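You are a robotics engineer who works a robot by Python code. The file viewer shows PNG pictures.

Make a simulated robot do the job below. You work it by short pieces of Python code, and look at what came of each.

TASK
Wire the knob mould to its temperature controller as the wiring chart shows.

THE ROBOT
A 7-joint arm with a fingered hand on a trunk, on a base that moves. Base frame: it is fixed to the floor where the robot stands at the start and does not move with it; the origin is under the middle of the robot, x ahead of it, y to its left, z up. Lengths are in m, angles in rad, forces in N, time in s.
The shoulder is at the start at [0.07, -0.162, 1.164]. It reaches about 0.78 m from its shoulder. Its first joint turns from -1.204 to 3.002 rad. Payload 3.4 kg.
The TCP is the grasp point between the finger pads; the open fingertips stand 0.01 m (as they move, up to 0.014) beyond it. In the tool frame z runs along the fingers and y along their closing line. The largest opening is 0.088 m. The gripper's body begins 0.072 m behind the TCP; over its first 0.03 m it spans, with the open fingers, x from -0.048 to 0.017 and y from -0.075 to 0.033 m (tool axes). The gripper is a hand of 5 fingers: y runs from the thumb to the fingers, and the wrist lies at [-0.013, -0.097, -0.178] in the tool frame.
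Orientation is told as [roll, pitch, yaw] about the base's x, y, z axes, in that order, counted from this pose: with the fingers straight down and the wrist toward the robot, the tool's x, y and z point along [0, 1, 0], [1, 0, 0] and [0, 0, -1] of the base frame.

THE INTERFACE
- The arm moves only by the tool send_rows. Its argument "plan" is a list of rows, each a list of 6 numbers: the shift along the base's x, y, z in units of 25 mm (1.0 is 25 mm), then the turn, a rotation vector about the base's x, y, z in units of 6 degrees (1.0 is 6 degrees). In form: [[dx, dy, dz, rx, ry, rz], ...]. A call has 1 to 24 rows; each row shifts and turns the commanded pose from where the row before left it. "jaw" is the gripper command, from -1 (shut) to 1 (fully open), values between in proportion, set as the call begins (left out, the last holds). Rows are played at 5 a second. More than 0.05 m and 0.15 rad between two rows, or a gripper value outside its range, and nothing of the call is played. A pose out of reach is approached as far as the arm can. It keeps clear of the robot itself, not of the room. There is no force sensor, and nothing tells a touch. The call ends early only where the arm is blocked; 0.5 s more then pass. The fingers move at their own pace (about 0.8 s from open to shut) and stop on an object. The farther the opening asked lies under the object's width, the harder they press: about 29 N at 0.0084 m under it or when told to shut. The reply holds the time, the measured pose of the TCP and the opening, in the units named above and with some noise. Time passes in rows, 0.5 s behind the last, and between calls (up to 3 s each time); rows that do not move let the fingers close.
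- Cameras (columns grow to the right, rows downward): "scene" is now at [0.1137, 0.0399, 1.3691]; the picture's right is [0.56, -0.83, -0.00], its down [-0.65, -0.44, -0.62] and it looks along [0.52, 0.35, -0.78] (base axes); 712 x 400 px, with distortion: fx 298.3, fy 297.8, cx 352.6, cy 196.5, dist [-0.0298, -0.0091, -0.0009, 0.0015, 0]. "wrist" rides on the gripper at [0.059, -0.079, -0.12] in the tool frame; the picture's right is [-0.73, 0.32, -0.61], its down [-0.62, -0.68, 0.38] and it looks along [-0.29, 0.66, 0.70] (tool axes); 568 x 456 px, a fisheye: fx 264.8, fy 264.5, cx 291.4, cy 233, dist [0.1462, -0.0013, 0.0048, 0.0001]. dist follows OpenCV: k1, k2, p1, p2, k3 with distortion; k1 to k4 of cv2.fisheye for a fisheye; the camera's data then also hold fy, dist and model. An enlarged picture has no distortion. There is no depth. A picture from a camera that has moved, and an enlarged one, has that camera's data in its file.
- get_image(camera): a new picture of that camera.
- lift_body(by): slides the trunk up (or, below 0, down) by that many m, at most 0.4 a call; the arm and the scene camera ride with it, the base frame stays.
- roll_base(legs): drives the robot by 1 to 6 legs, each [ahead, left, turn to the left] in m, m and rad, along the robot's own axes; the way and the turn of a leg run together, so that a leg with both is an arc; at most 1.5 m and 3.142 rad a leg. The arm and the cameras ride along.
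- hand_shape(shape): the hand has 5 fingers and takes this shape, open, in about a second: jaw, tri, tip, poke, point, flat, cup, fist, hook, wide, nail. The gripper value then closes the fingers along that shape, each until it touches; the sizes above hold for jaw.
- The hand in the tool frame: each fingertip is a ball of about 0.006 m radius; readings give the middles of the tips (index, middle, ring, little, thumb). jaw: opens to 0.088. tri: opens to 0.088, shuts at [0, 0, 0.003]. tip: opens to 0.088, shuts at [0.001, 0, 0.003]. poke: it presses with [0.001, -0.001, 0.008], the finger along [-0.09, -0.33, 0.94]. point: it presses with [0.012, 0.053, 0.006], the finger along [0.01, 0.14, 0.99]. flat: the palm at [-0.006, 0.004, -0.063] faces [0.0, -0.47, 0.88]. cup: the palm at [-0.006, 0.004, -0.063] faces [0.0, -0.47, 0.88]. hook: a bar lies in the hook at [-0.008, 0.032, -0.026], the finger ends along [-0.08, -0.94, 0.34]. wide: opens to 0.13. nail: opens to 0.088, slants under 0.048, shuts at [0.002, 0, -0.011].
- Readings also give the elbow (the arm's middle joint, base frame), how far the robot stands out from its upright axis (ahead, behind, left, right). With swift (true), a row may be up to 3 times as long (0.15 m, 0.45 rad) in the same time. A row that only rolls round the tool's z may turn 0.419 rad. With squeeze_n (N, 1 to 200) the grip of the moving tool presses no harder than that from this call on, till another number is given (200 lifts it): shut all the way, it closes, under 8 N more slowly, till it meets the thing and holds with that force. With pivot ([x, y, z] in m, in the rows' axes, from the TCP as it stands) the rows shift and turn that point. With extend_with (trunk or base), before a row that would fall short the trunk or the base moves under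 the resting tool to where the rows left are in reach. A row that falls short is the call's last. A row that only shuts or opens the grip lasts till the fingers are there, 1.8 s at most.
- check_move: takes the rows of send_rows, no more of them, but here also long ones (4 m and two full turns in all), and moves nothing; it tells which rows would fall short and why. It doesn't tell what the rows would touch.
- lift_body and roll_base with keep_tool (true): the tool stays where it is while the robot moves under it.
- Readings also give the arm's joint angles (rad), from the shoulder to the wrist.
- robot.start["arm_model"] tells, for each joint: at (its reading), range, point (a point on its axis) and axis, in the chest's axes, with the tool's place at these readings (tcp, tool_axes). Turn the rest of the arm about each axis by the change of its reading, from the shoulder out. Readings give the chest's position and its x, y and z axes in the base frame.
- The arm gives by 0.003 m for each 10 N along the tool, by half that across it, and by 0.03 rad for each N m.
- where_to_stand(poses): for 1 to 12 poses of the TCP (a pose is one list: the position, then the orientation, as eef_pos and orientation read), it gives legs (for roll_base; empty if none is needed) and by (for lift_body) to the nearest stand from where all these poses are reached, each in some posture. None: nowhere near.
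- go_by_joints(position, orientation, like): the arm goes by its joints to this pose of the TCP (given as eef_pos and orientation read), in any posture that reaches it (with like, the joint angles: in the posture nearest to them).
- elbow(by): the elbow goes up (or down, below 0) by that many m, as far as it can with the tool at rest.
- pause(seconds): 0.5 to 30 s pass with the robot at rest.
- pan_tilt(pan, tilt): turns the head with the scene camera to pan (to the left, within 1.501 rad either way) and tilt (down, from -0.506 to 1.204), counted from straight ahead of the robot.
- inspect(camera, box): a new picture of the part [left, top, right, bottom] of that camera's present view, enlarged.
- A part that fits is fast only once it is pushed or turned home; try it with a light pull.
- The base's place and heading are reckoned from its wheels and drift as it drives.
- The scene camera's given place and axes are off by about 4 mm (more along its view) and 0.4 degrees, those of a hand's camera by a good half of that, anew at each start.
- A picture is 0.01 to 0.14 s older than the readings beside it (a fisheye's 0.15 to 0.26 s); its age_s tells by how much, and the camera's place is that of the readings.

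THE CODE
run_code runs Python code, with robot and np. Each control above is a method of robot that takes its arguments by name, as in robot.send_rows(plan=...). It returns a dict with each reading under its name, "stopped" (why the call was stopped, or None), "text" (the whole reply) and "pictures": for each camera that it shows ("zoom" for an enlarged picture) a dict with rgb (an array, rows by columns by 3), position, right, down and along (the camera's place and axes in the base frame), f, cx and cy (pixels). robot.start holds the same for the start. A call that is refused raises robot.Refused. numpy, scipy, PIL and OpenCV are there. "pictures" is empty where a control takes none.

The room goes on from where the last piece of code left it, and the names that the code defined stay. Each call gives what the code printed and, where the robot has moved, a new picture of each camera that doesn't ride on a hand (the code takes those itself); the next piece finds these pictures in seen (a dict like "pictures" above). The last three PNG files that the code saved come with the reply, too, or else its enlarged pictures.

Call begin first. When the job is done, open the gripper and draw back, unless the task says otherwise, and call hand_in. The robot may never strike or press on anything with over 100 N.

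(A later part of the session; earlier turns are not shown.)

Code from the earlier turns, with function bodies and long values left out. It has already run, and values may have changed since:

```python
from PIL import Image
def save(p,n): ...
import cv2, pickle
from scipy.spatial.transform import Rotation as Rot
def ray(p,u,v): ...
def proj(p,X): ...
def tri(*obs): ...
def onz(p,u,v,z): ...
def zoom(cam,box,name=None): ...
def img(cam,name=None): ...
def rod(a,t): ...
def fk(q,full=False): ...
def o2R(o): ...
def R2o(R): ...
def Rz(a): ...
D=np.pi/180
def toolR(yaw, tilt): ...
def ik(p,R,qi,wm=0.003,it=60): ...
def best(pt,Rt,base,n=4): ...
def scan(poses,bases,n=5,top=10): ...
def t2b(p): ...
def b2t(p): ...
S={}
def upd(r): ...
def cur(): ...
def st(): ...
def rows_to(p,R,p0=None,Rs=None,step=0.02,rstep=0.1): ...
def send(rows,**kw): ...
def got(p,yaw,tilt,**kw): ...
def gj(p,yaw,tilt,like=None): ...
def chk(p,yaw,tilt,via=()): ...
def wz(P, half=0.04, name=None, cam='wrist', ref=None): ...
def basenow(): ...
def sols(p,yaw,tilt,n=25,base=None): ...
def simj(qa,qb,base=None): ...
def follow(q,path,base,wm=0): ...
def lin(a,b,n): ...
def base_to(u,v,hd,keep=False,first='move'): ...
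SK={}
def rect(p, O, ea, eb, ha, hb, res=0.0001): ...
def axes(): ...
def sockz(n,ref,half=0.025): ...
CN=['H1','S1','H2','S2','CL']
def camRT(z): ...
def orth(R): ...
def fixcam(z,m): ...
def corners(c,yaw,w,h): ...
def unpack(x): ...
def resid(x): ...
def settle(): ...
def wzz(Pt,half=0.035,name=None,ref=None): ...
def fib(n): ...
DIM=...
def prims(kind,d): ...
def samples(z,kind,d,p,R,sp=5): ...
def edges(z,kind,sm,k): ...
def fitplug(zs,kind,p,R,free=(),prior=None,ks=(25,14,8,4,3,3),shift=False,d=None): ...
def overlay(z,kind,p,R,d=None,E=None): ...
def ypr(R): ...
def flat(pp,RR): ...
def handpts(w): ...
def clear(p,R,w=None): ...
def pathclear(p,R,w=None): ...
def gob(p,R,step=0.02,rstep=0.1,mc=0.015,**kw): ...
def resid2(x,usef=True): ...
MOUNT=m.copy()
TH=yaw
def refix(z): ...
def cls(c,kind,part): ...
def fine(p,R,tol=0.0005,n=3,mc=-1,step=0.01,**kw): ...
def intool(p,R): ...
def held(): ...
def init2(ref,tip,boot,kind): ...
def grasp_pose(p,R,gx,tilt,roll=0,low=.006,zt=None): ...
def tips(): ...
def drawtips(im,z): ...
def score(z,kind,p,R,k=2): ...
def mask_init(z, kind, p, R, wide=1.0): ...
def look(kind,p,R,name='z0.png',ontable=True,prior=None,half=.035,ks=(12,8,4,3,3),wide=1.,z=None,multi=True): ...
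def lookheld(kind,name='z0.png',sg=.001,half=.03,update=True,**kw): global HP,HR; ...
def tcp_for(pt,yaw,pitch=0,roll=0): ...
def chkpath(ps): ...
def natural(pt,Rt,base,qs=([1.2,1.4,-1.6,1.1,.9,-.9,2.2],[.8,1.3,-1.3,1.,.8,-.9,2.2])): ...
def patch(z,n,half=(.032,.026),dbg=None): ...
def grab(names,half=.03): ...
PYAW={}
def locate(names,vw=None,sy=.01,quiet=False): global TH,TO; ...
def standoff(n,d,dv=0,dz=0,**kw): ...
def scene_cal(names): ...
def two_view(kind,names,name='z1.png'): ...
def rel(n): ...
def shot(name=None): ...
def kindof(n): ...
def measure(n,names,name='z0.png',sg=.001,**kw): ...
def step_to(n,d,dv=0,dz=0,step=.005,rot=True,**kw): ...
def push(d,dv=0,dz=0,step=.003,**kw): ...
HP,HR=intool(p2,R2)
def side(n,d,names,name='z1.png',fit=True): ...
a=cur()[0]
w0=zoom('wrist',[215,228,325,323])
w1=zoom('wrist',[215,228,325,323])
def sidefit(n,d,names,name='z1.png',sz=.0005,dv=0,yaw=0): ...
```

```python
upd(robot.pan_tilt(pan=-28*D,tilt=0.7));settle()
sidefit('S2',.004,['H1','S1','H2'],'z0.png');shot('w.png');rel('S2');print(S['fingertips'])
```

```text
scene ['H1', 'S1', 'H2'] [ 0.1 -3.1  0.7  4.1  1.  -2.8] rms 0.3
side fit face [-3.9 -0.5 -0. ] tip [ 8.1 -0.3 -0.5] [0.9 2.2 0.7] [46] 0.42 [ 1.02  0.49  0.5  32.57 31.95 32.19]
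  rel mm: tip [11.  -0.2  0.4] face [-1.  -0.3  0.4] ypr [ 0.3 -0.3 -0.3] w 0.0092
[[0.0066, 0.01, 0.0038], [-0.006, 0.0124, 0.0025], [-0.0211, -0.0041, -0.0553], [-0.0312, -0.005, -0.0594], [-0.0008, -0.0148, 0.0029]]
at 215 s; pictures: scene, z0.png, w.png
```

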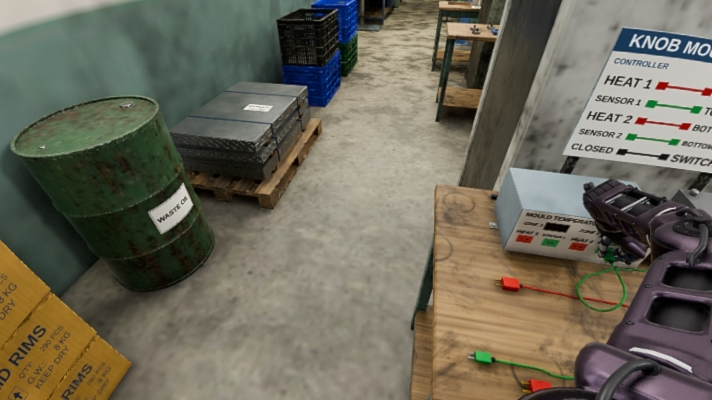

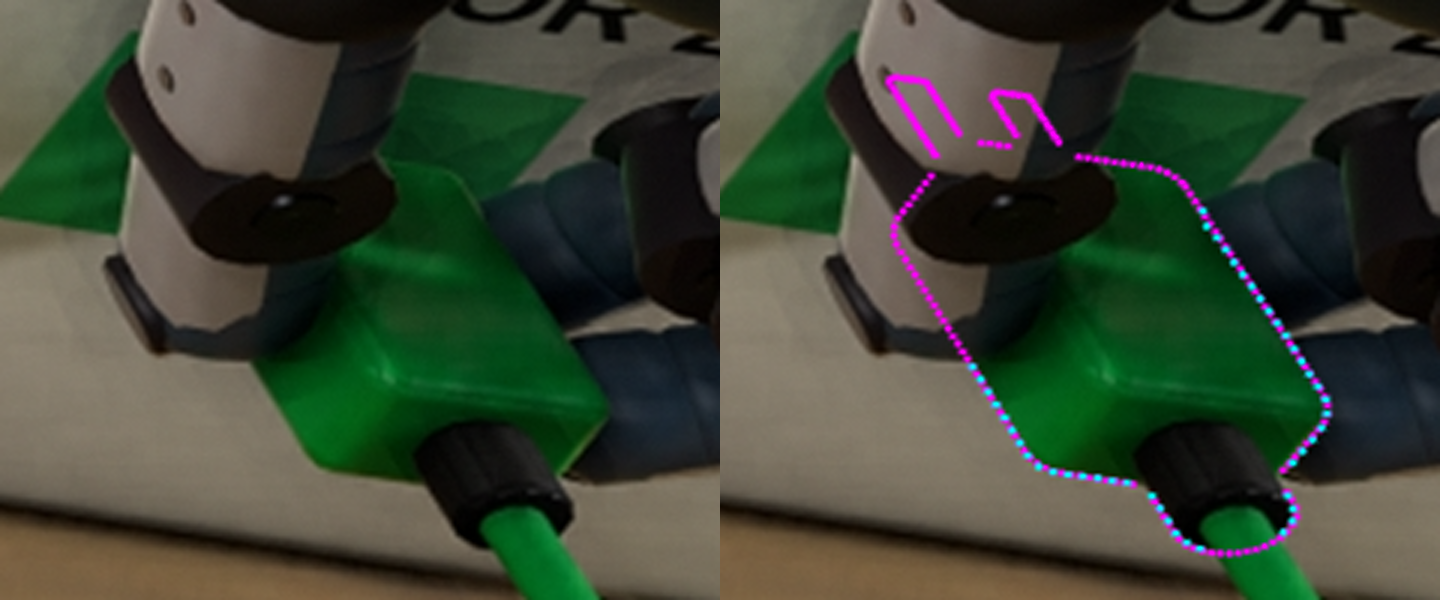

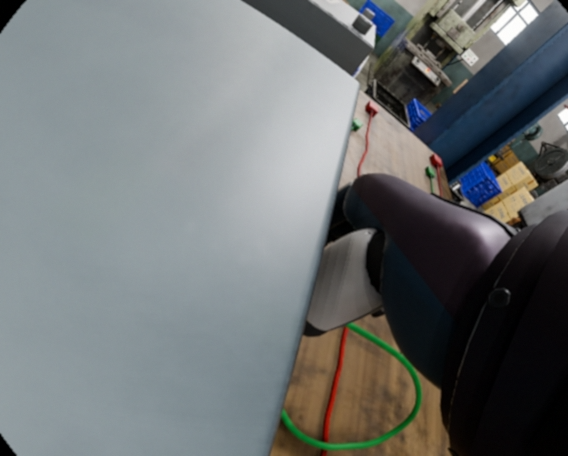

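```python
send([[0]*6]*2,jaw=-1,squeeze_n=25)
push(.003,step=.0015);p2,_=sidefit('S2',.003,['H1','S1','H2'],'z0.png');shot();rel('S2')
if (b2t(p2)-SK['S2'])[0]<-.001:
    push(.003,step=.0015);p2,_=sidefit('S2',.002,['H1','S1','H2'],'z1.png');shot();rel('S2')
st()
```

```text
scene ['H1', 'S1', 'H2'] [ 0.4 -2.8  0.   4.6  0.2 -3.1] rms 0.31
side fit face [-1.1  0.  -0. ] tip [10.8 -0.3 -0.3] [-1.7  1.6  0.8] [45] 0.52 [ 1.12  0.52  0.5  34.89 36.44 35.62]
  rel mm: tip [13.8  1.   0.2] face [1.8 1.  0.1] ypr [ 0.2 -0.3 -0.2] w 0.0067
scene ['H1', 'S1', 'H2'] [-0.3 -2.8  0.3  4.   1.  -4. ] rms 0.29
side fit face [ 0.8 -0.4 -0. ] tip [12.8 -0.3 -0.2] [0.5 1.1 0.6] [46] 0.49 [ 1.08  0.52  0.5  34.55 36.77 37.56]
  rel mm: tip [16.5  0.8 -0.5] face [ 4.5  0.8 -0.5] ypr [ 0.3 -0.1 -0.3] w 0.0075
tcp(t) [ 0.8657 -0.1804  0.9042] yaw -3.7 tilt 8.3 roll 1.2 w 0.0075 q [1.019, 1.473, -1.592, 0.77, 1.21, -1.119, 1.93] elbow [ 0.6  -0.03  1.17] stopped None
at 219 s; pictures: scene, z0.png, z1.png
```

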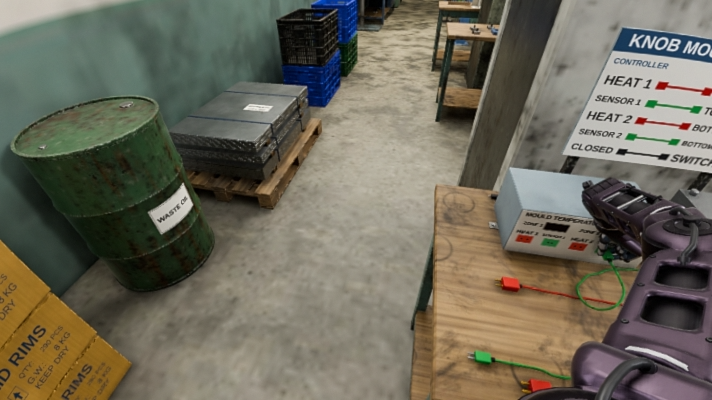

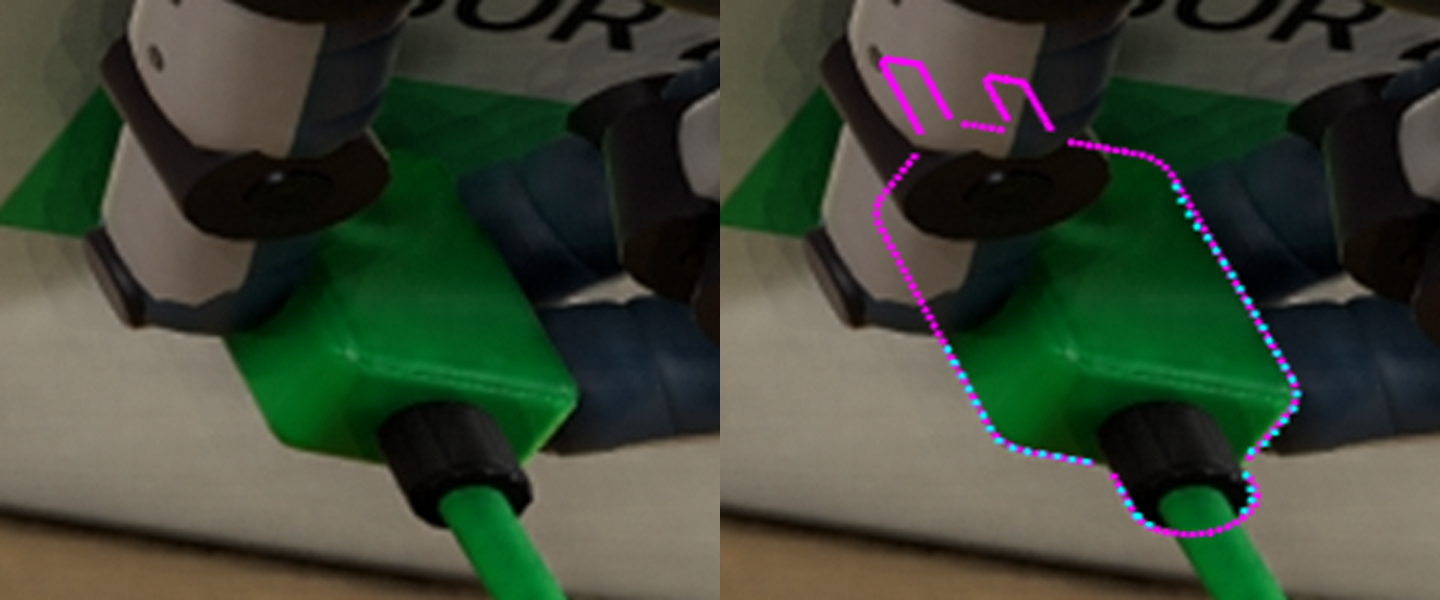

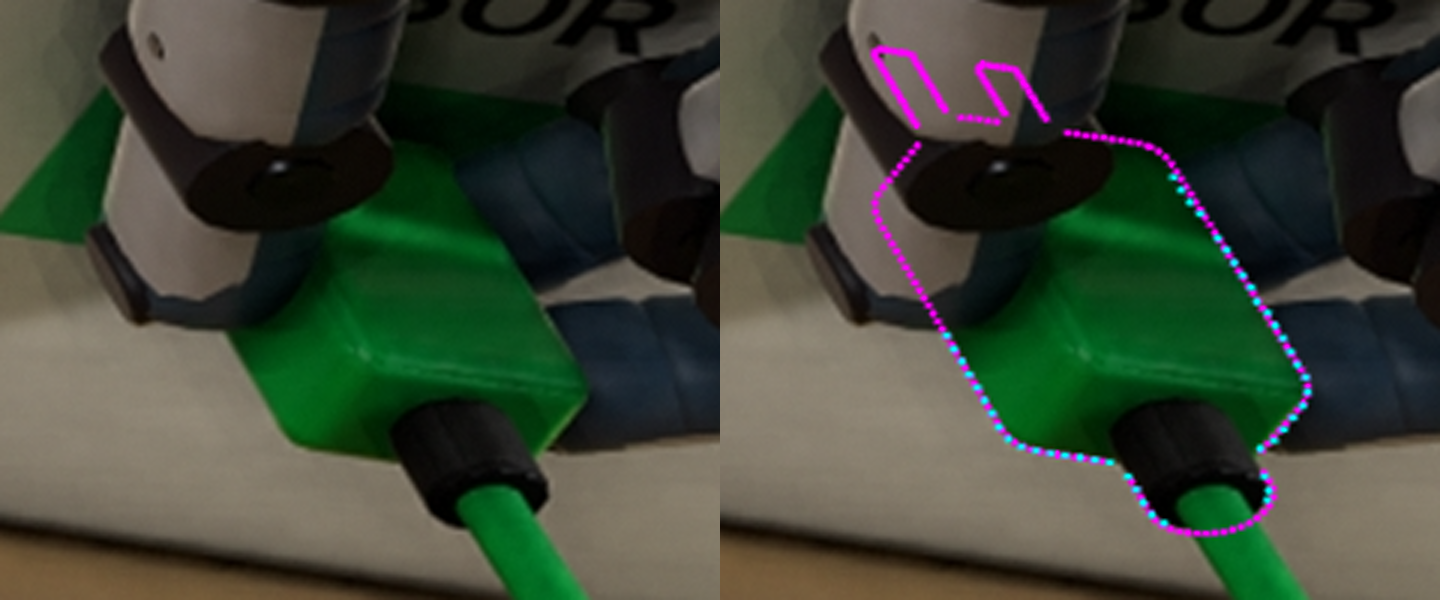

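```python
push(.002,step=.001);p2,_=sidefit('S2',.0,['H1','S1','H2'],'z0.png');shot();rel('S2')
push(-.005,step=.002);p2,_=sidefit('S2',.0,['H1','S1','H2'],'z0.png');shot();rel('S2')
send([[0]*6]*3,jaw=-0.25);settle()
push(-.012,dz=.02,step=.005);push(-.065,dz=.015,step=.012);st()
locate(['H1','S1','H2','CL'])
def seated(n,name='z1.png'):
    kind=kindof(n);p=t2b(SK[n]);R=Rz(TH+PYAW.get(n,0));z=wzz(SK[n]-[.012,0,0],.035)
    Rn=Rz(-PYAW.get(n,0))
    pr=lambda pp,RR: np.r_[(Rn@(b2t(pp)-SK[n]))[1:]/.0004,Rot.from_matrix(RR@R.T).as_rotvec()/.05]
    p2,R2,_,inf=fitplug([z],kind,p,R,prior=pr,ks=(20,12,8,4,3,3))
    print(n,'face',(Rn@(b2t(p2)-SK[n])*1000).round(2),ypr(R2),inf['n'],inf['rms'],inf['sd'])
    Image.fromarray(np.hstack([z['rgb'],overlay(z,kind,p,R)])).save(name)
seated('S2');shot('w.png')
```

```text
scene ['H1', 'S1', 'H2'] [ 1.4 -2.4 -0.1  4.1 -1.1 -4.3] rms 0.29
side fit face [-0.1 -0.  -0. ] tip [11.9  0.5 -0.2] [ 2.5  0.9 -0.1] [48] 0.48 [ 0.93  0.45  0.5  34.1  28.19 29.4 ]
  rel mm: tip [14.7 -2.4  0.6] face [ 2.7 -2.3  0.6] ypr [-0.7  0.1 -0.5] w 0.0077
scene ['H1', 'S1', 'H2'] [ 0.2 -2.7 -0.3  4.3  0.  -3.9] rms 0.38
side fit face [ 0.7 -0.1 -0. ] tip [12.7  0.7  0.2] [ 3.7 -0.9 -0.5] [47] 0.53 [ 0.91  0.43  0.5  36.18 28.   29.19]
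  rel mm: tip [14.6 -1.3 -0.8] face [ 2.6 -1.2 -0.8] ypr [-0.4 -0.2 -0.3] w 0.0077
tcp(t) [ 0.7908 -0.1785  0.9401] yaw -3.4 tilt 8.8 roll 1.0 w 0.0328 q [1.002, 1.826, -1.595, 1.384, 1.103, -1.194, 2.208] elbow [ 0.52 -0.09  1.24] stopped None
located ['H2', 'CL'] shift mm [ 1.25  0.39 -1.4 ] yaw 0.04 rms 1.32 sd [0.04 0.02 0.09 0.44]
S2 face [-0.05 -0.02  0.15] [0.4 0.6 1. ] [108] 0.59 [ 0.13  0.15  0.34 34.69 29.13 13.95]
at 229 s; pictures: scene, z0.png, z1.png, w.png
```

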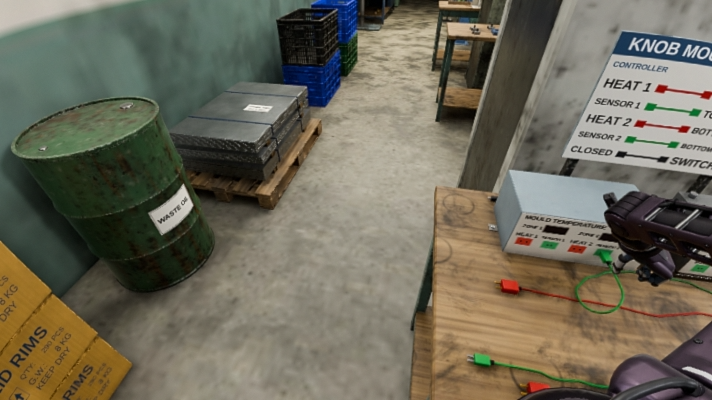

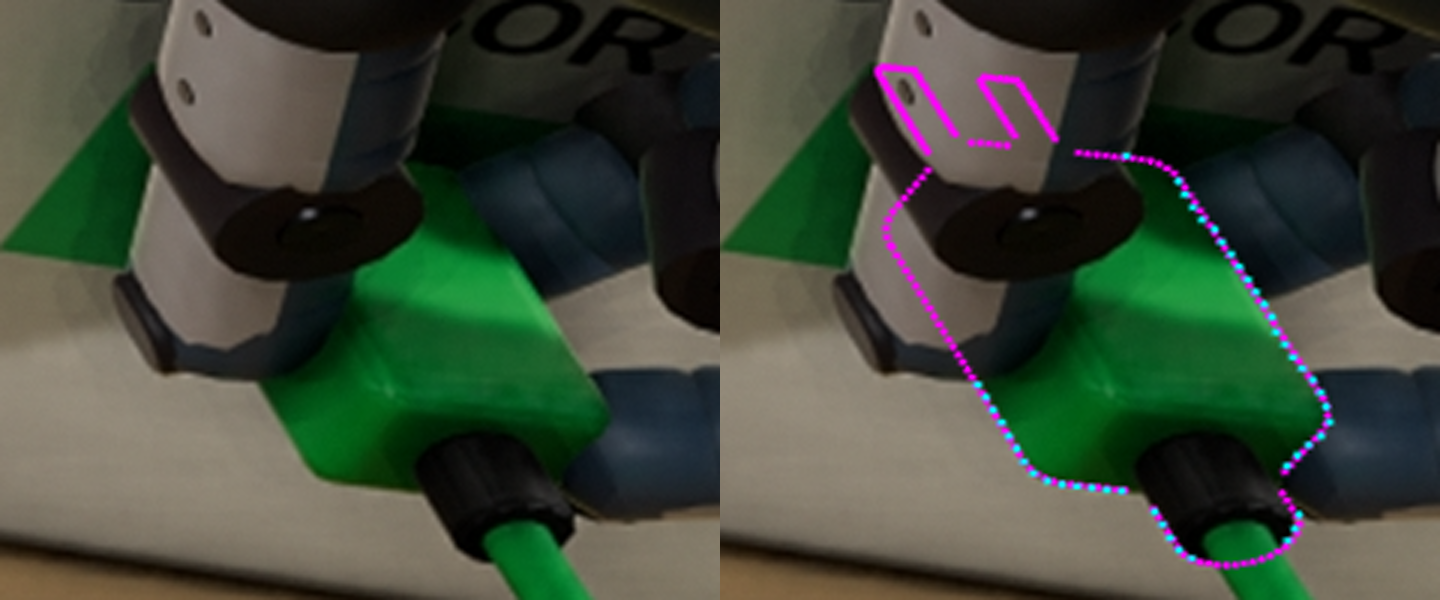

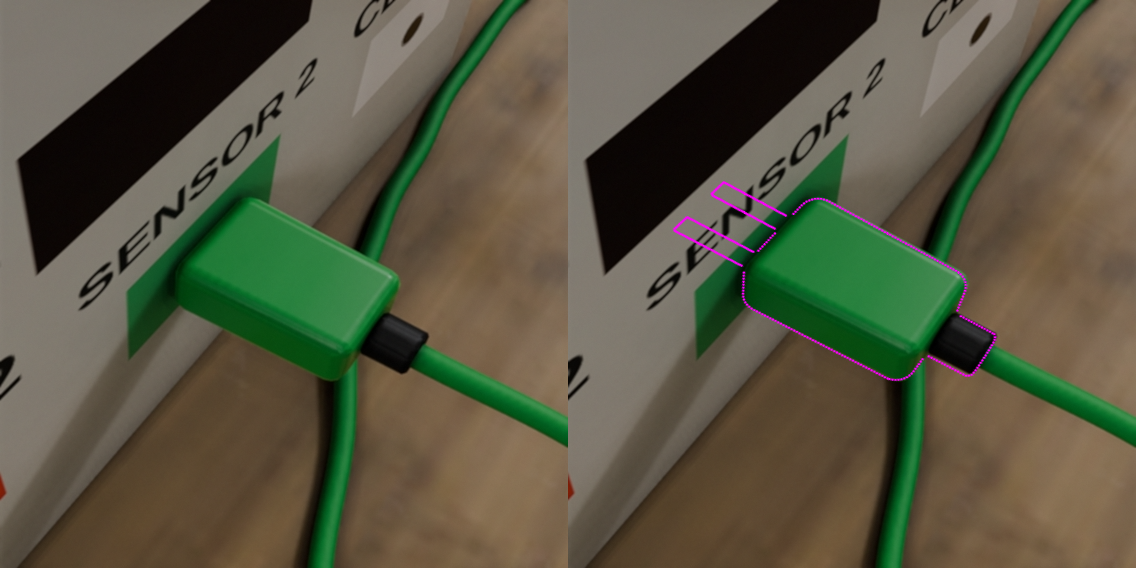

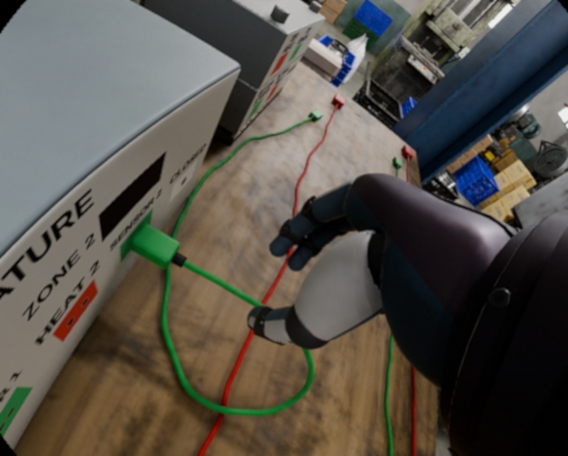

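```python
upd(robot.pan_tilt(pan=-50*D,tilt=0.75))
TRI=np.array([[.0068,.016,.0037],[-.0069,.016,.0036],[-.0002,-.016,.0023]])
got([.74,-.10,.98],25,20,jaw=0.0)
p1,R1_=t2b([.7707,.0533,.860]),Rz(TH+90*D)
gp,gR=grasp_pose(p1,R1_,.019,22,2.5,.0066)
gob(gp+[0,0,.05],gR);settle();st()
ref=fixcam(shot('w.png'),MOUNT)
p1,R1_,z=look('r',p1,R1_,half=.045,wide=1.3)
```

```text
tip heights [11.6  6.6  8.9]
tcp(t) [0.7697 0.0312 0.9131] yaw 90.1 tilt 22.0 roll 2.6 w 0.0424 q [1.051, 1.955, -1.848, 1.792, 0.284, -0.04, 1.927] elbow [ 0.49 -0.11  1.25] stopped None
plug [0.7697 0.052  0.8608] [90.2  0.6 -1. ] [144] 0.38 [ 0.2   0.14  0.5  14.36 15.92  7.59]
at 235 s; pictures: scene, w.png, z0.png
```

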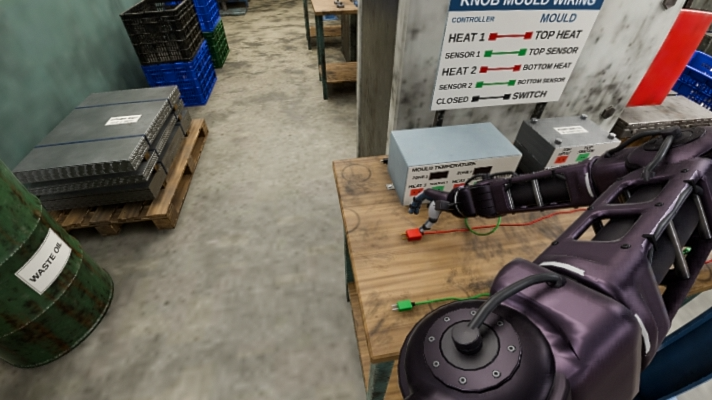

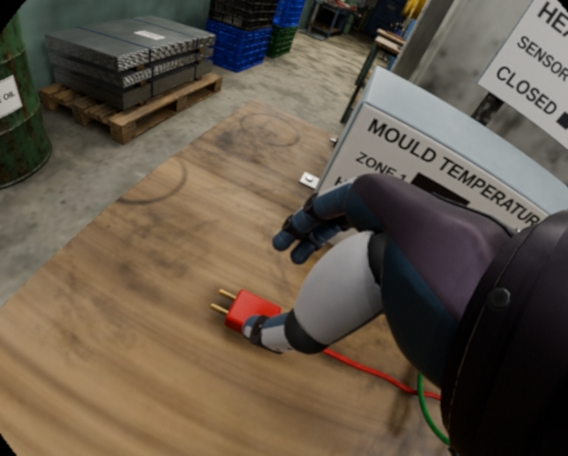

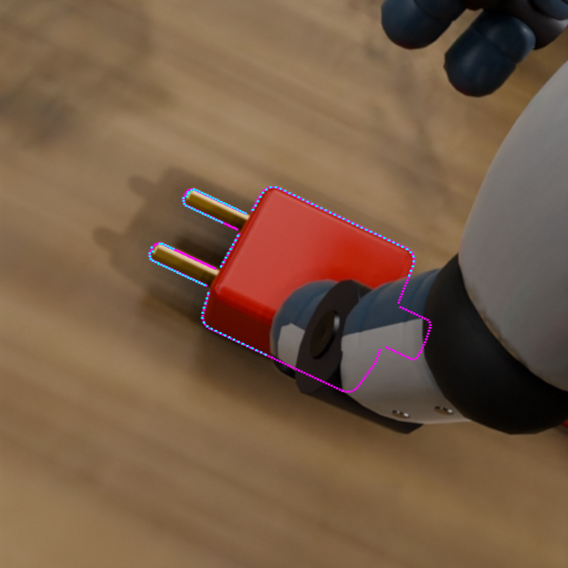

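```python
def pick(kind,p,R,gx,tilt,roll,low,sq=15,lift=.03):
    global HP,HR
    gp,gR=grasp_pose(p,R,gx,tilt,roll,low)
    gob(gp+[0,0,.016],gR,mc=.002,step=.012);settle()
    p,R,z=look(kind,p,R,'z0.png')
    gp,gR=grasp_pose(p,R,gx,tilt,roll,low)
    gob(gp,gR,mc=-1,step=.005);settle();st()
    send([[0]*6]*2,jaw=-1,squeeze_n=sq);settle();print(S['width'],np.array(S['fingertips'])[[0,1,4]].ravel())
    p,R,z=look(kind,p,R,'z1.png');HP,HR=intool(p,R);print('grip in plug',(HR.T@(tips()-HP)*1000).round(1))
    if lift:
        pc,Rc=cur();gob(pc+[0,0,lift],Rc,mc=-1,step=.008);settle();shot();lookheld(kind,'z2.png');print(S['width'])
def lookheld(kind,name='z0.png',sg=.001,half=.033,update=True,z=None,**kw):
    global HP,HR
    if z is None:
        ref=shot();p,R=held();z=wzz(b2t(p-.011*R[:,0]),half,ref=ref)
    p,R=held();g=HR.T@(tips()-HP);pc,Rc=cur();gw=pc+Rc@tips()
    prior=lambda pp,RR: np.r_[(pp+RR@g-gw)/sg,Rot.from_matrix(RR@R.T).as_rotvec()/.15]
    p2,R2,z=look(kind,p,R,name,prior=prior,z=z,**kw)
    hp,hr=intool(p2,R2);print(' slip mm',((hp-HP)*1000).round(2),'deg(plug axes)',(Rot.from_matrix(HR.T@hr).as_rotvec()/D).round(1),'grip in plug',((hr.T@(tips()-hp))*1000).round(1))
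    if update: HP,HR=hp,hr
    return z
pick('r',p1,R1_,.019,22,2.5,.0066,sq=18)
```

```text
tip heights [11.6  6.6  8.9]
plug [0.7684 0.0511 0.8609] [90.3  0.1 -1. ] [189] 0.41 [ 0.15  0.1   0.3   9.3  11.84  5.78]
tip heights [11.6  6.6  8.9]
tcp(t) [0.7676 0.0309 0.8636] yaw 90.1 tilt 22.1 roll 2.6 w 0.0424 q [1.48, 1.908, -2.265, 1.693, 0.213, -0.051, 1.888] elbow [ 0.49 -0.11  1.21] stopped None
0.0176 [ 0.0084  0.014   0.004  -0.0077  0.0154  0.0032  0.0003 -0.0196  0.0017]
plug [0.7653 0.0515 0.8602] [92.9  0.7 -1.2] [160] 0.44 [ 0.19  0.15  0.37  9.22 12.18  6.42]
grip in plug [-18.4  -0.   -0.6]
plug [0.7655 0.0518 0.8905] [93.6  0.2 -1.2] [203] 0.41 [ 0.17  0.13  0.33  8.6  10.68  6.14]
 slip mm [-0.26  0.02  0.25] deg(plug axes) [-0.1 -0.3  0.7] grip in plug [-18.3   0.2  -0.2]
0.0176
at 243 s; pictures: scene, z0.png, z1.png, z2.png
```

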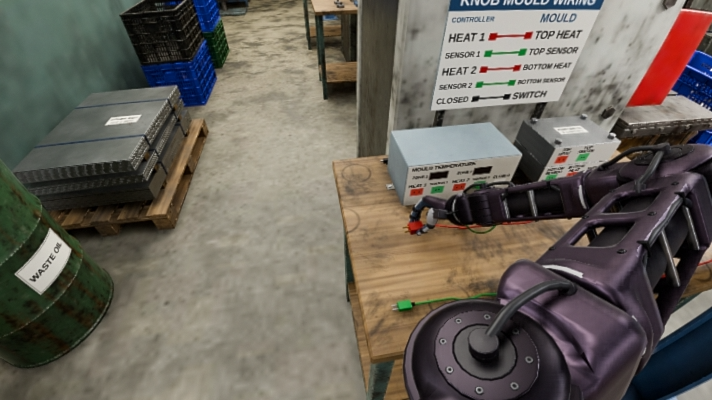

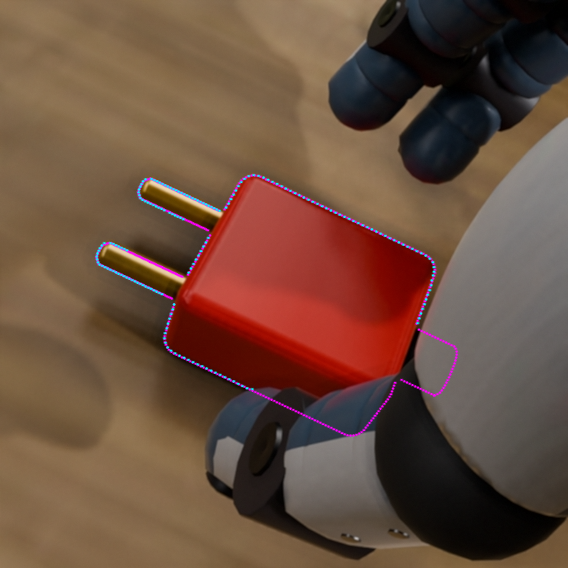

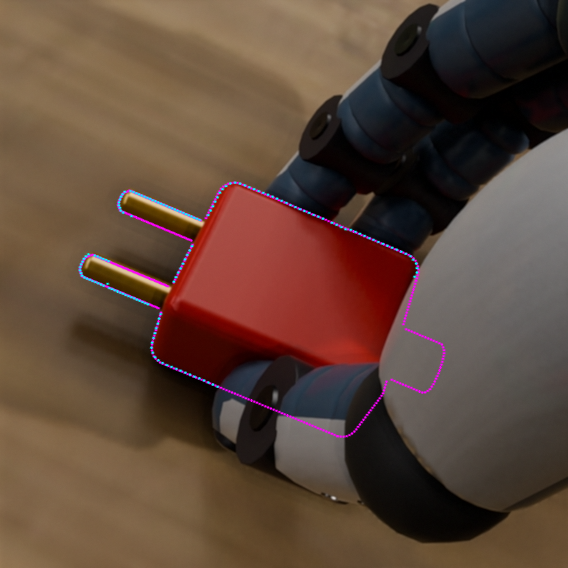

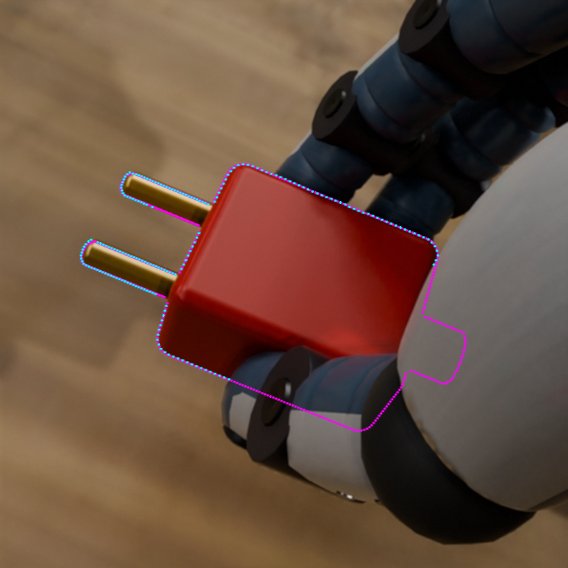

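```python
path=[tcp_for([.775,.02,.94],70),tcp_for([.785,-.06,.94],30),tcp_for([.79,-.122,.925],0)]
ok=chkpath(path+[tcp_for(SK['H2']+[.008,0,0],0)])
if not ok:
    gob(*path[0],step=.015,rstep=.08);base_to(.205,.31,40,keep=True);st();path=path[1:]
    ok=chkpath(path+[tcp_for(SK['H2']+[.008,0,0],0)])
if ok:
    for pp,RR in path: gob(pp,RR,step=.015,rstep=.08);st()
    settle();measure('H2',CN);shot('w.png')
```

```text
every row is in reach

tcp(t) [0.7683 0.0008 0.9416] yaw 66.9 tilt 22.2 roll 1.5 w 0.0178 q [1.098, 2.059, -1.792, 1.953, 0.476, -0.412, 2.011] elbow [ 0.46 -0.12  1.27] stopped None
tcp(t) [ 0.7721 -0.0729  0.9425] yaw 26.2 tilt 22.1 roll 1.3 w 0.0173 q [1.229, 2.033, -1.831, 1.953, 0.572, -0.976, 2.402] elbow [ 0.46 -0.12  1.25] stopped None
tcp(t) [ 0.7687 -0.1239  0.9263] yaw -3.6 tilt 22.3 roll 1.2 w 0.0174 q [1.26, 1.906, -1.857, 1.772, 0.761, -1.257, 2.683] elbow [ 0.5  -0.11  1.23] stopped None
located ['S1', 'H2', 'CL'] shift mm [-1.3  -0.12  0.78] yaw -0.05 rms 0.65 sd [0.05 0.02 0.07 0.37]
plug [ 0.7897 -0.1206  0.9243] [ 1.2 -1.8 -0.1] [220] 0.45 [ 0.11  0.17  0.34 10.08  8.68  6.03]
 slip mm [-0.1  -0.36 -0.62] deg(plug axes) [-0.  -1.9  1.1] grip in plug [-19.1   0.3  -0.6]
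  rel mm: tip [-74.    1.7  23.3] face [-88.    1.4  22.9] ypr [ 1.2 -1.8 -0.1] w 0.0174
at 250 s; pictures: scene, z0.png, w.png
```

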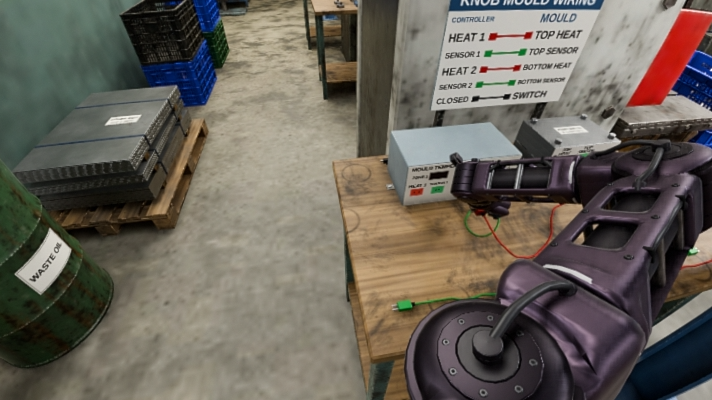

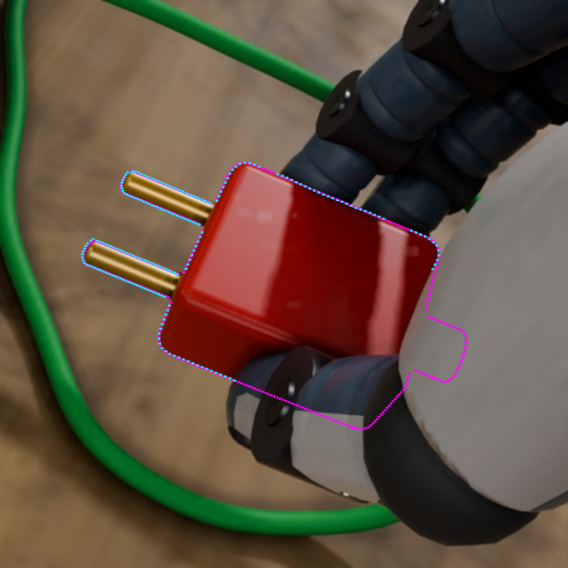

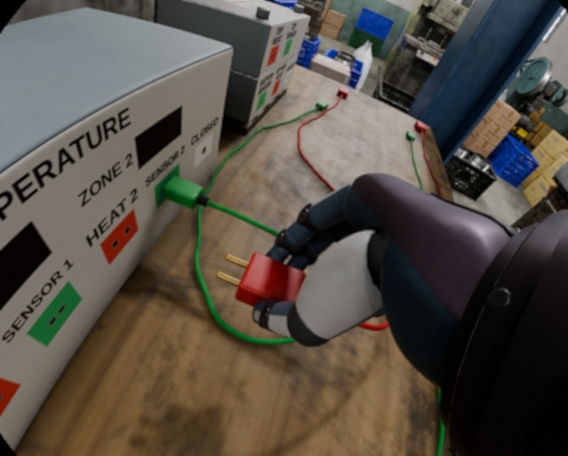

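```python
CN2=['S1','H2','CL']
step_to('H2',.06,step=.008);measure('H2',CN2,multi=False)
step_to('H2',.035);measure('H2',CN2,multi=False);st()
step_to('H2',.018,rot=False);measure('H2',CN2,multi=False,name='z1.png');shot('w.png')
```

```text
located ['S1', 'H2', 'CL'] shift mm [ 0.73 -1.27 -0.35] yaw 0.12 rms 1.11 sd [0.03 0.02 0.05 0.32]
plug [ 0.8181 -0.1225  0.9018] [-1.4 -0.4  0.3] [203] 0.5 [ 0.13  0.19  0.37 10.68  8.87  6.19]
 slip mm [ 0.23  0.16 -0.13] deg(plug axes) [ 0.3 -0.2 -1.3] grip in plug [-19.3  -0.   -0.7]
  rel mm: tip [-45.6  -0.8   0.5] face [-59.6  -0.5   0.5] ypr [-1.4 -0.4  0.3] w 0.0174
located ['S1', 'H2', 'CL'] shift mm [-1.26  1.83  0.25] yaw -0.19 rms 0.9 sd [0.03 0.02 0.05 0.32]
plug [ 0.8425 -0.1221  0.9011] [-0.1  0.  -0.1] [210] 0.43 [ 0.11  0.19  0.36 10.92  9.52  6.81]
 slip mm [-0.11  0.23  0.38] deg(plug axes) [-0.2  0.2 -0. ] grip in plug [-19.3   0.2  -0.4]
  rel mm: tip [-21.2  -0.1  -0.3] face [-35.2  -0.1  -0.3] ypr [-0.1  0.  -0.1] w 0.0174
tcp(t) [ 0.823  -0.1242  0.9036] yaw -3.4 tilt 20.4 roll 1.6 w 0.0174 q [1.255, 1.716, -1.881, 1.473, 0.855, -1.169, 2.592] elbow [ 0.55 -0.08  1.21] stopped None
located ['S1', 'H2'] shift mm [ 0.92 -0.17 -0.31] yaw 0.05 rms 0.97 sd [0.03 0.02 0.08 0.62]
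plug [ 0.86   -0.1221  0.9002] [-0.9  1.1 -0.6] [211] 0.55 [ 0.11  0.2   0.37 11.57 10.38  7.55]
 slip mm [-0.35  0.26  0.42] deg(plug axes) [-0.4  1.2 -0.7] grip in plug [-19.1   0.3  -0.3]
  rel mm: tip [-3.7 -0.3 -1.4] face [-17.7  -0.1  -1.2] ypr [-0.9  1.1 -0.6] w 0.0174
at 256 s; pictures: scene, z0.png, z1.png, w.png
```

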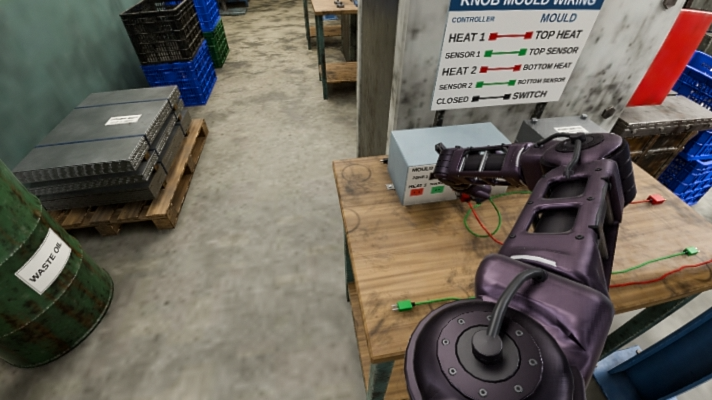

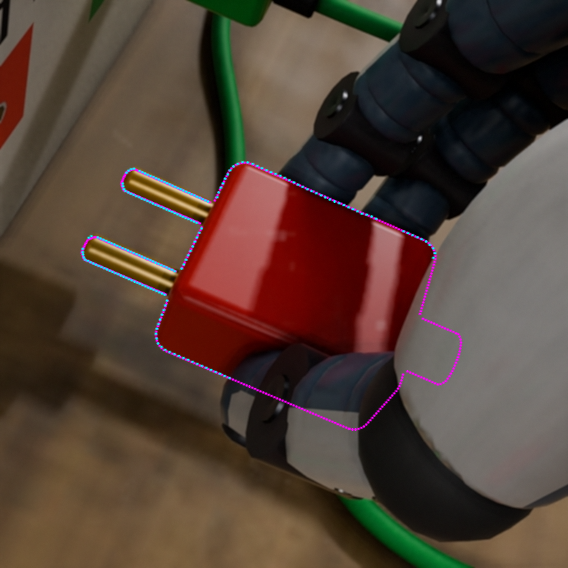

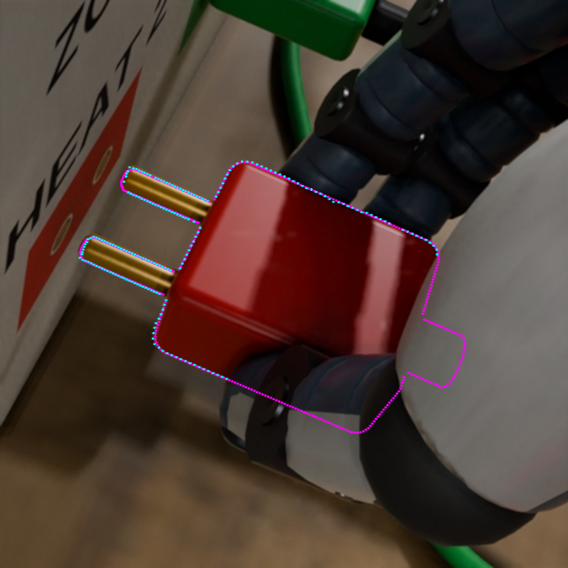

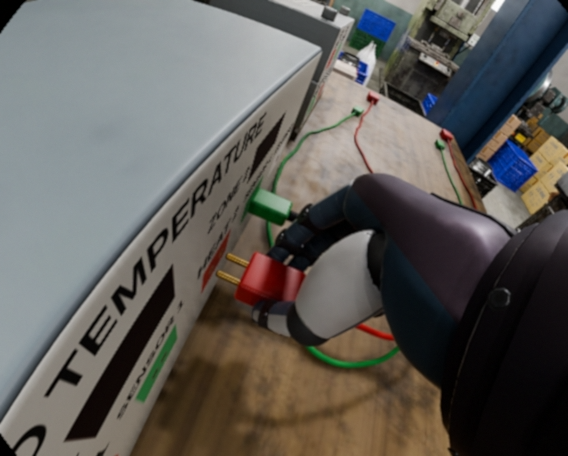

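```python
push(.002,dv=.0002,dz=.001,step=.002)
send([[0]*6],jaw=-1,squeeze_n=25)
push(.006,step=.002);measure('H2',CN2,multi=False,update=False,name='z0.png')
push(.006,dv=.0008,step=.002);measure('H2',CN2,multi=False,update=False,name='z1.png')
```

```text
located ['S1', 'CL'] shift mm [-0.52 -1.44 -0.48] yaw -0.07 rms 3.33 sd [0.03 0.02 0.07 0.33]
plug [ 0.8674 -0.1228  0.9   ] [1.9 5.2 1.9] [135] 0.71 [ 0.09  0.25  0.44 18.61 12.7   7.84]
 slip mm [ 0.32 -0.15  1.37] deg(plug axes) [2.2 3.9 2.8] grip in plug [-18.3   1.4   0.4]
  rel mm: tip [ 2.9 -1.1 -0.5] face [-11.1  -0.9  -0.1] ypr [-1.   1.3 -0.5] w 0.0137
located ['S1'] shift mm [0.55 1.58 1.86] yaw 0.21 rms 0.28 sd [0.03 0.02 0.17 1.55]
plug [ 0.871  -0.1222  0.9011] [ 1.6  3.4 -0.9] [102] 0.62 [ 0.11  0.26  0.48 22.27 17.77  9.  ]
 slip mm [-0.28 -0.64  0.24] deg(plug axes) [-0.4  2.1  2.6] grip in plug [-18.8   0.8  -0.8]
  rel mm: tip [ 7.5 -1.  -0.3] face [-6.5 -0.8  0. ] ypr [-1.   1.2 -0.6] w 0.0152
at 261 s; pictures: scene, z0.png, z1.png
```

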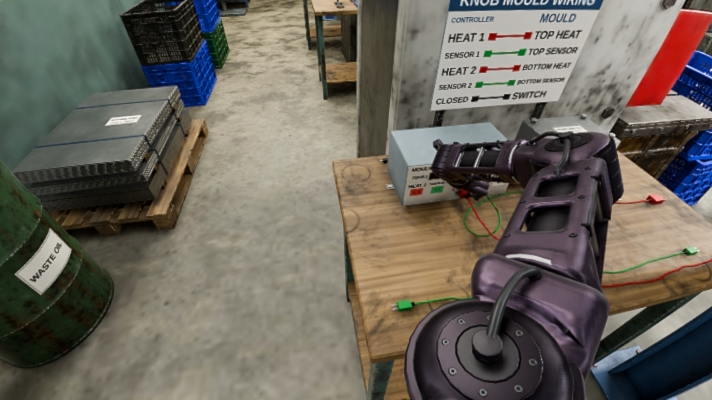

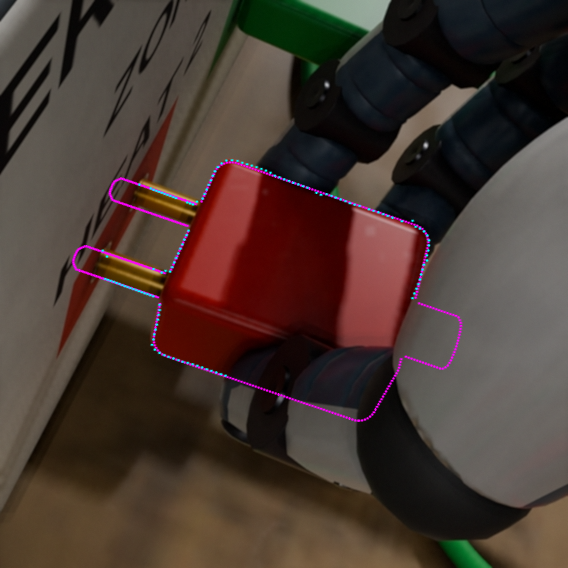

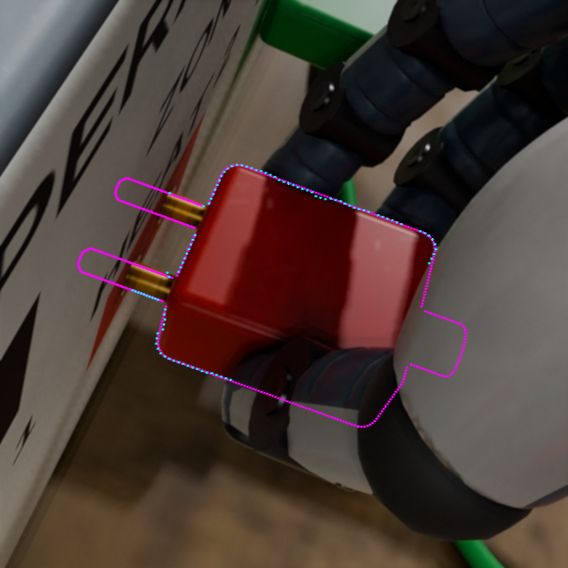

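```python
ims=[]
for d_ in(.004,.004,.003):
    push(d_,dv=.0004,step=.0015);shot();rel('H2');ims.append(zoom('wrist',[200,215,320,335])['rgb'])
Image.fromarray(np.hstack(ims)).save('z0.png')
sidefit('H2',0,['H1','S1'],'z1.png')
```

```text
rel mm: tip [10.7  0.6 -1.1] face [-3.3  0.9 -0.8] ypr [-1.2  1.2 -0.6] w 0.0153
  rel mm: tip [13.4 -2.1 -1.3] face [-0.6 -1.8 -1. ] ypr [-1.2  1.2 -0.6] w 0.0151
  rel mm: tip [17.7 -0.5 -2.2] face [ 3.7 -0.3 -1.8] ypr [-0.9  1.3 -0.7] w 0.0166
scene ['H1', 'S1'] [ 0.5 -2.9  0.1  5.  -0.7 -1.9] rms 0.23
side fit face [ 0.2  0.2 -0. ] tip [14.2 -0.2  0.2] [-1.9 -0.7  0.4] [27] 0.22 [ 1.03  0.59  0.5  39.25 31.01 29.68]
at 266 s; pictures: scene, z0.png, z1.png
```

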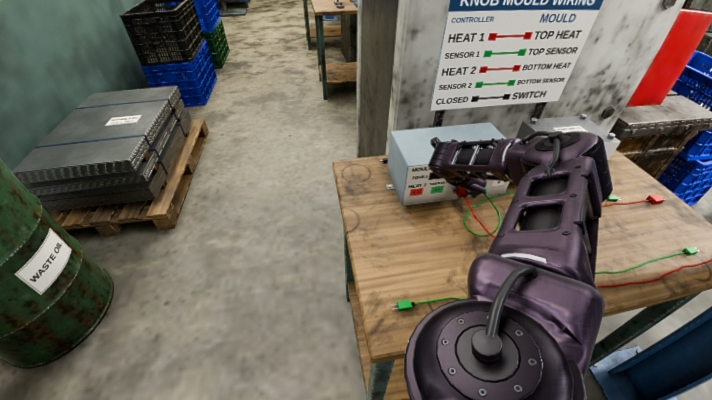

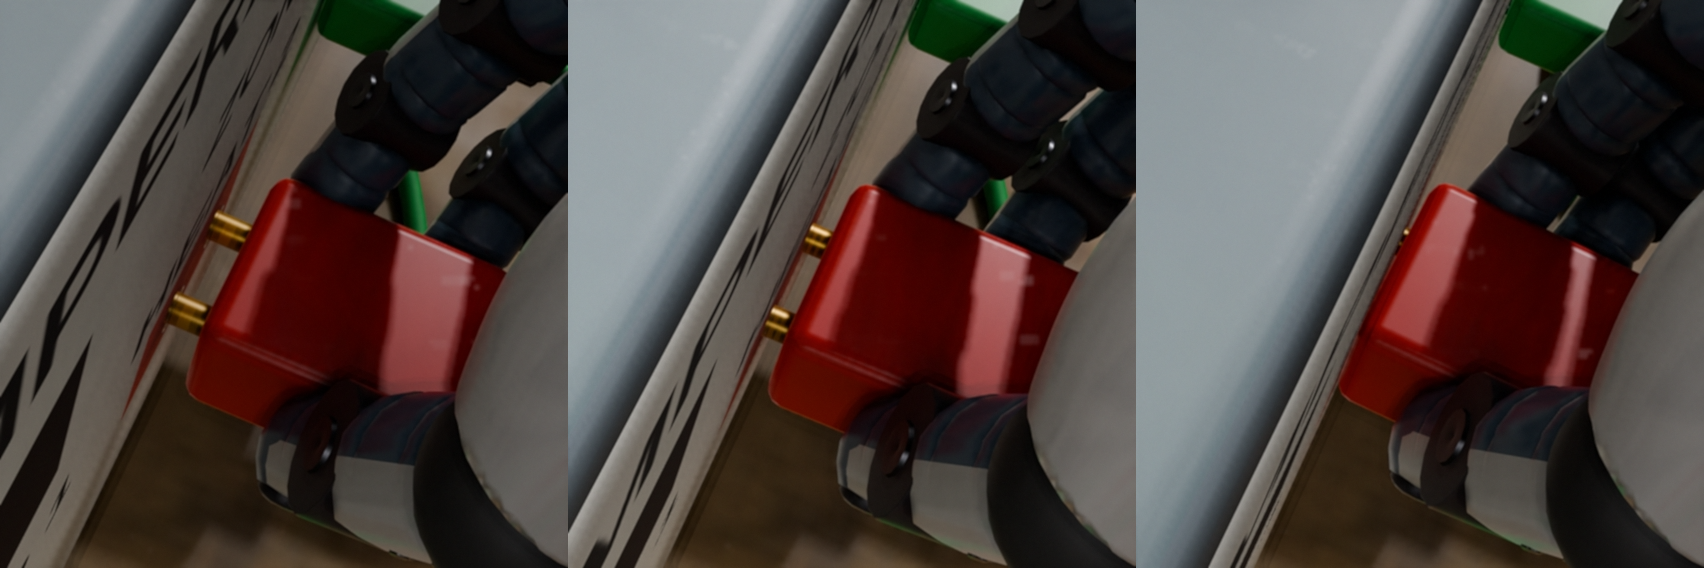

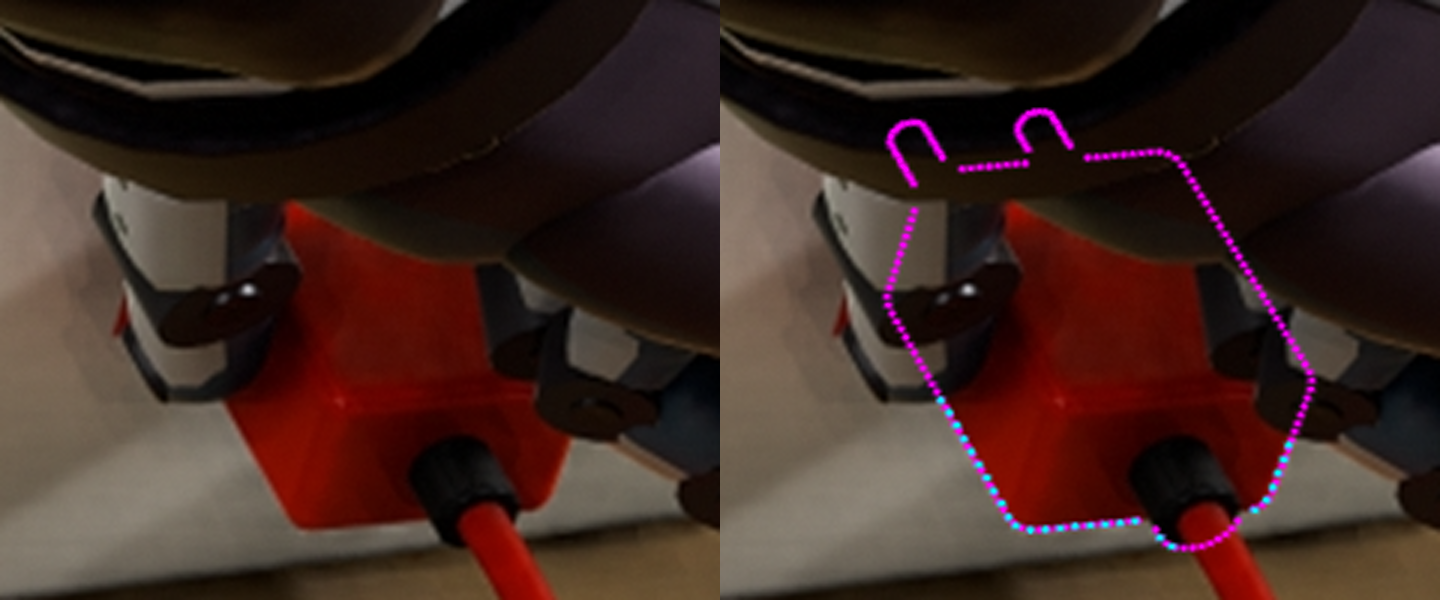

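```python
push(.0025,step=.001);save(zoom('wrist',[200,215,320,335]),'z0.png')
push(-.005,step=.002)
send([[0]*6]*3,jaw=-0.1);settle()
push(-.012,dz=.022,step=.005);push(-.06,dz=.015,step=.012);st()
locate(['H1','S1','CL']);seated('H2');seated('S2','z2.png');shot('w.png')
```

```text
tcp(t) [ 0.791  -0.1216  0.9402] yaw -3.5 tilt 20.6 roll 1.7 w 0.0408 q [1.29, 1.871, -1.789, 1.693, 0.82, -1.311, 2.557] elbow [ 0.5  -0.1   1.22] stopped None
located ['H1', 'S1', 'CL'] shift mm [ 0.36 -0.88 -1.43] yaw -0.12 rms 1.83 sd [0.03 0.02 0.05 0.27]
H2 face [ 0.17  0.12 -0.01] [-0.5  0.4  0.1] [124] 0.41 [ 0.13  0.14  0.32 24.12 15.02  7.28]
S2 face [-0.04  0.09 -0.1 ] [ 0.6  0.1 -0.4] [88] 0.41 [ 0.21  0.21  0.31 29.69 34.52 23.95]
at 276 s; pictures: scene, z1.png, z2.png, w.png
```

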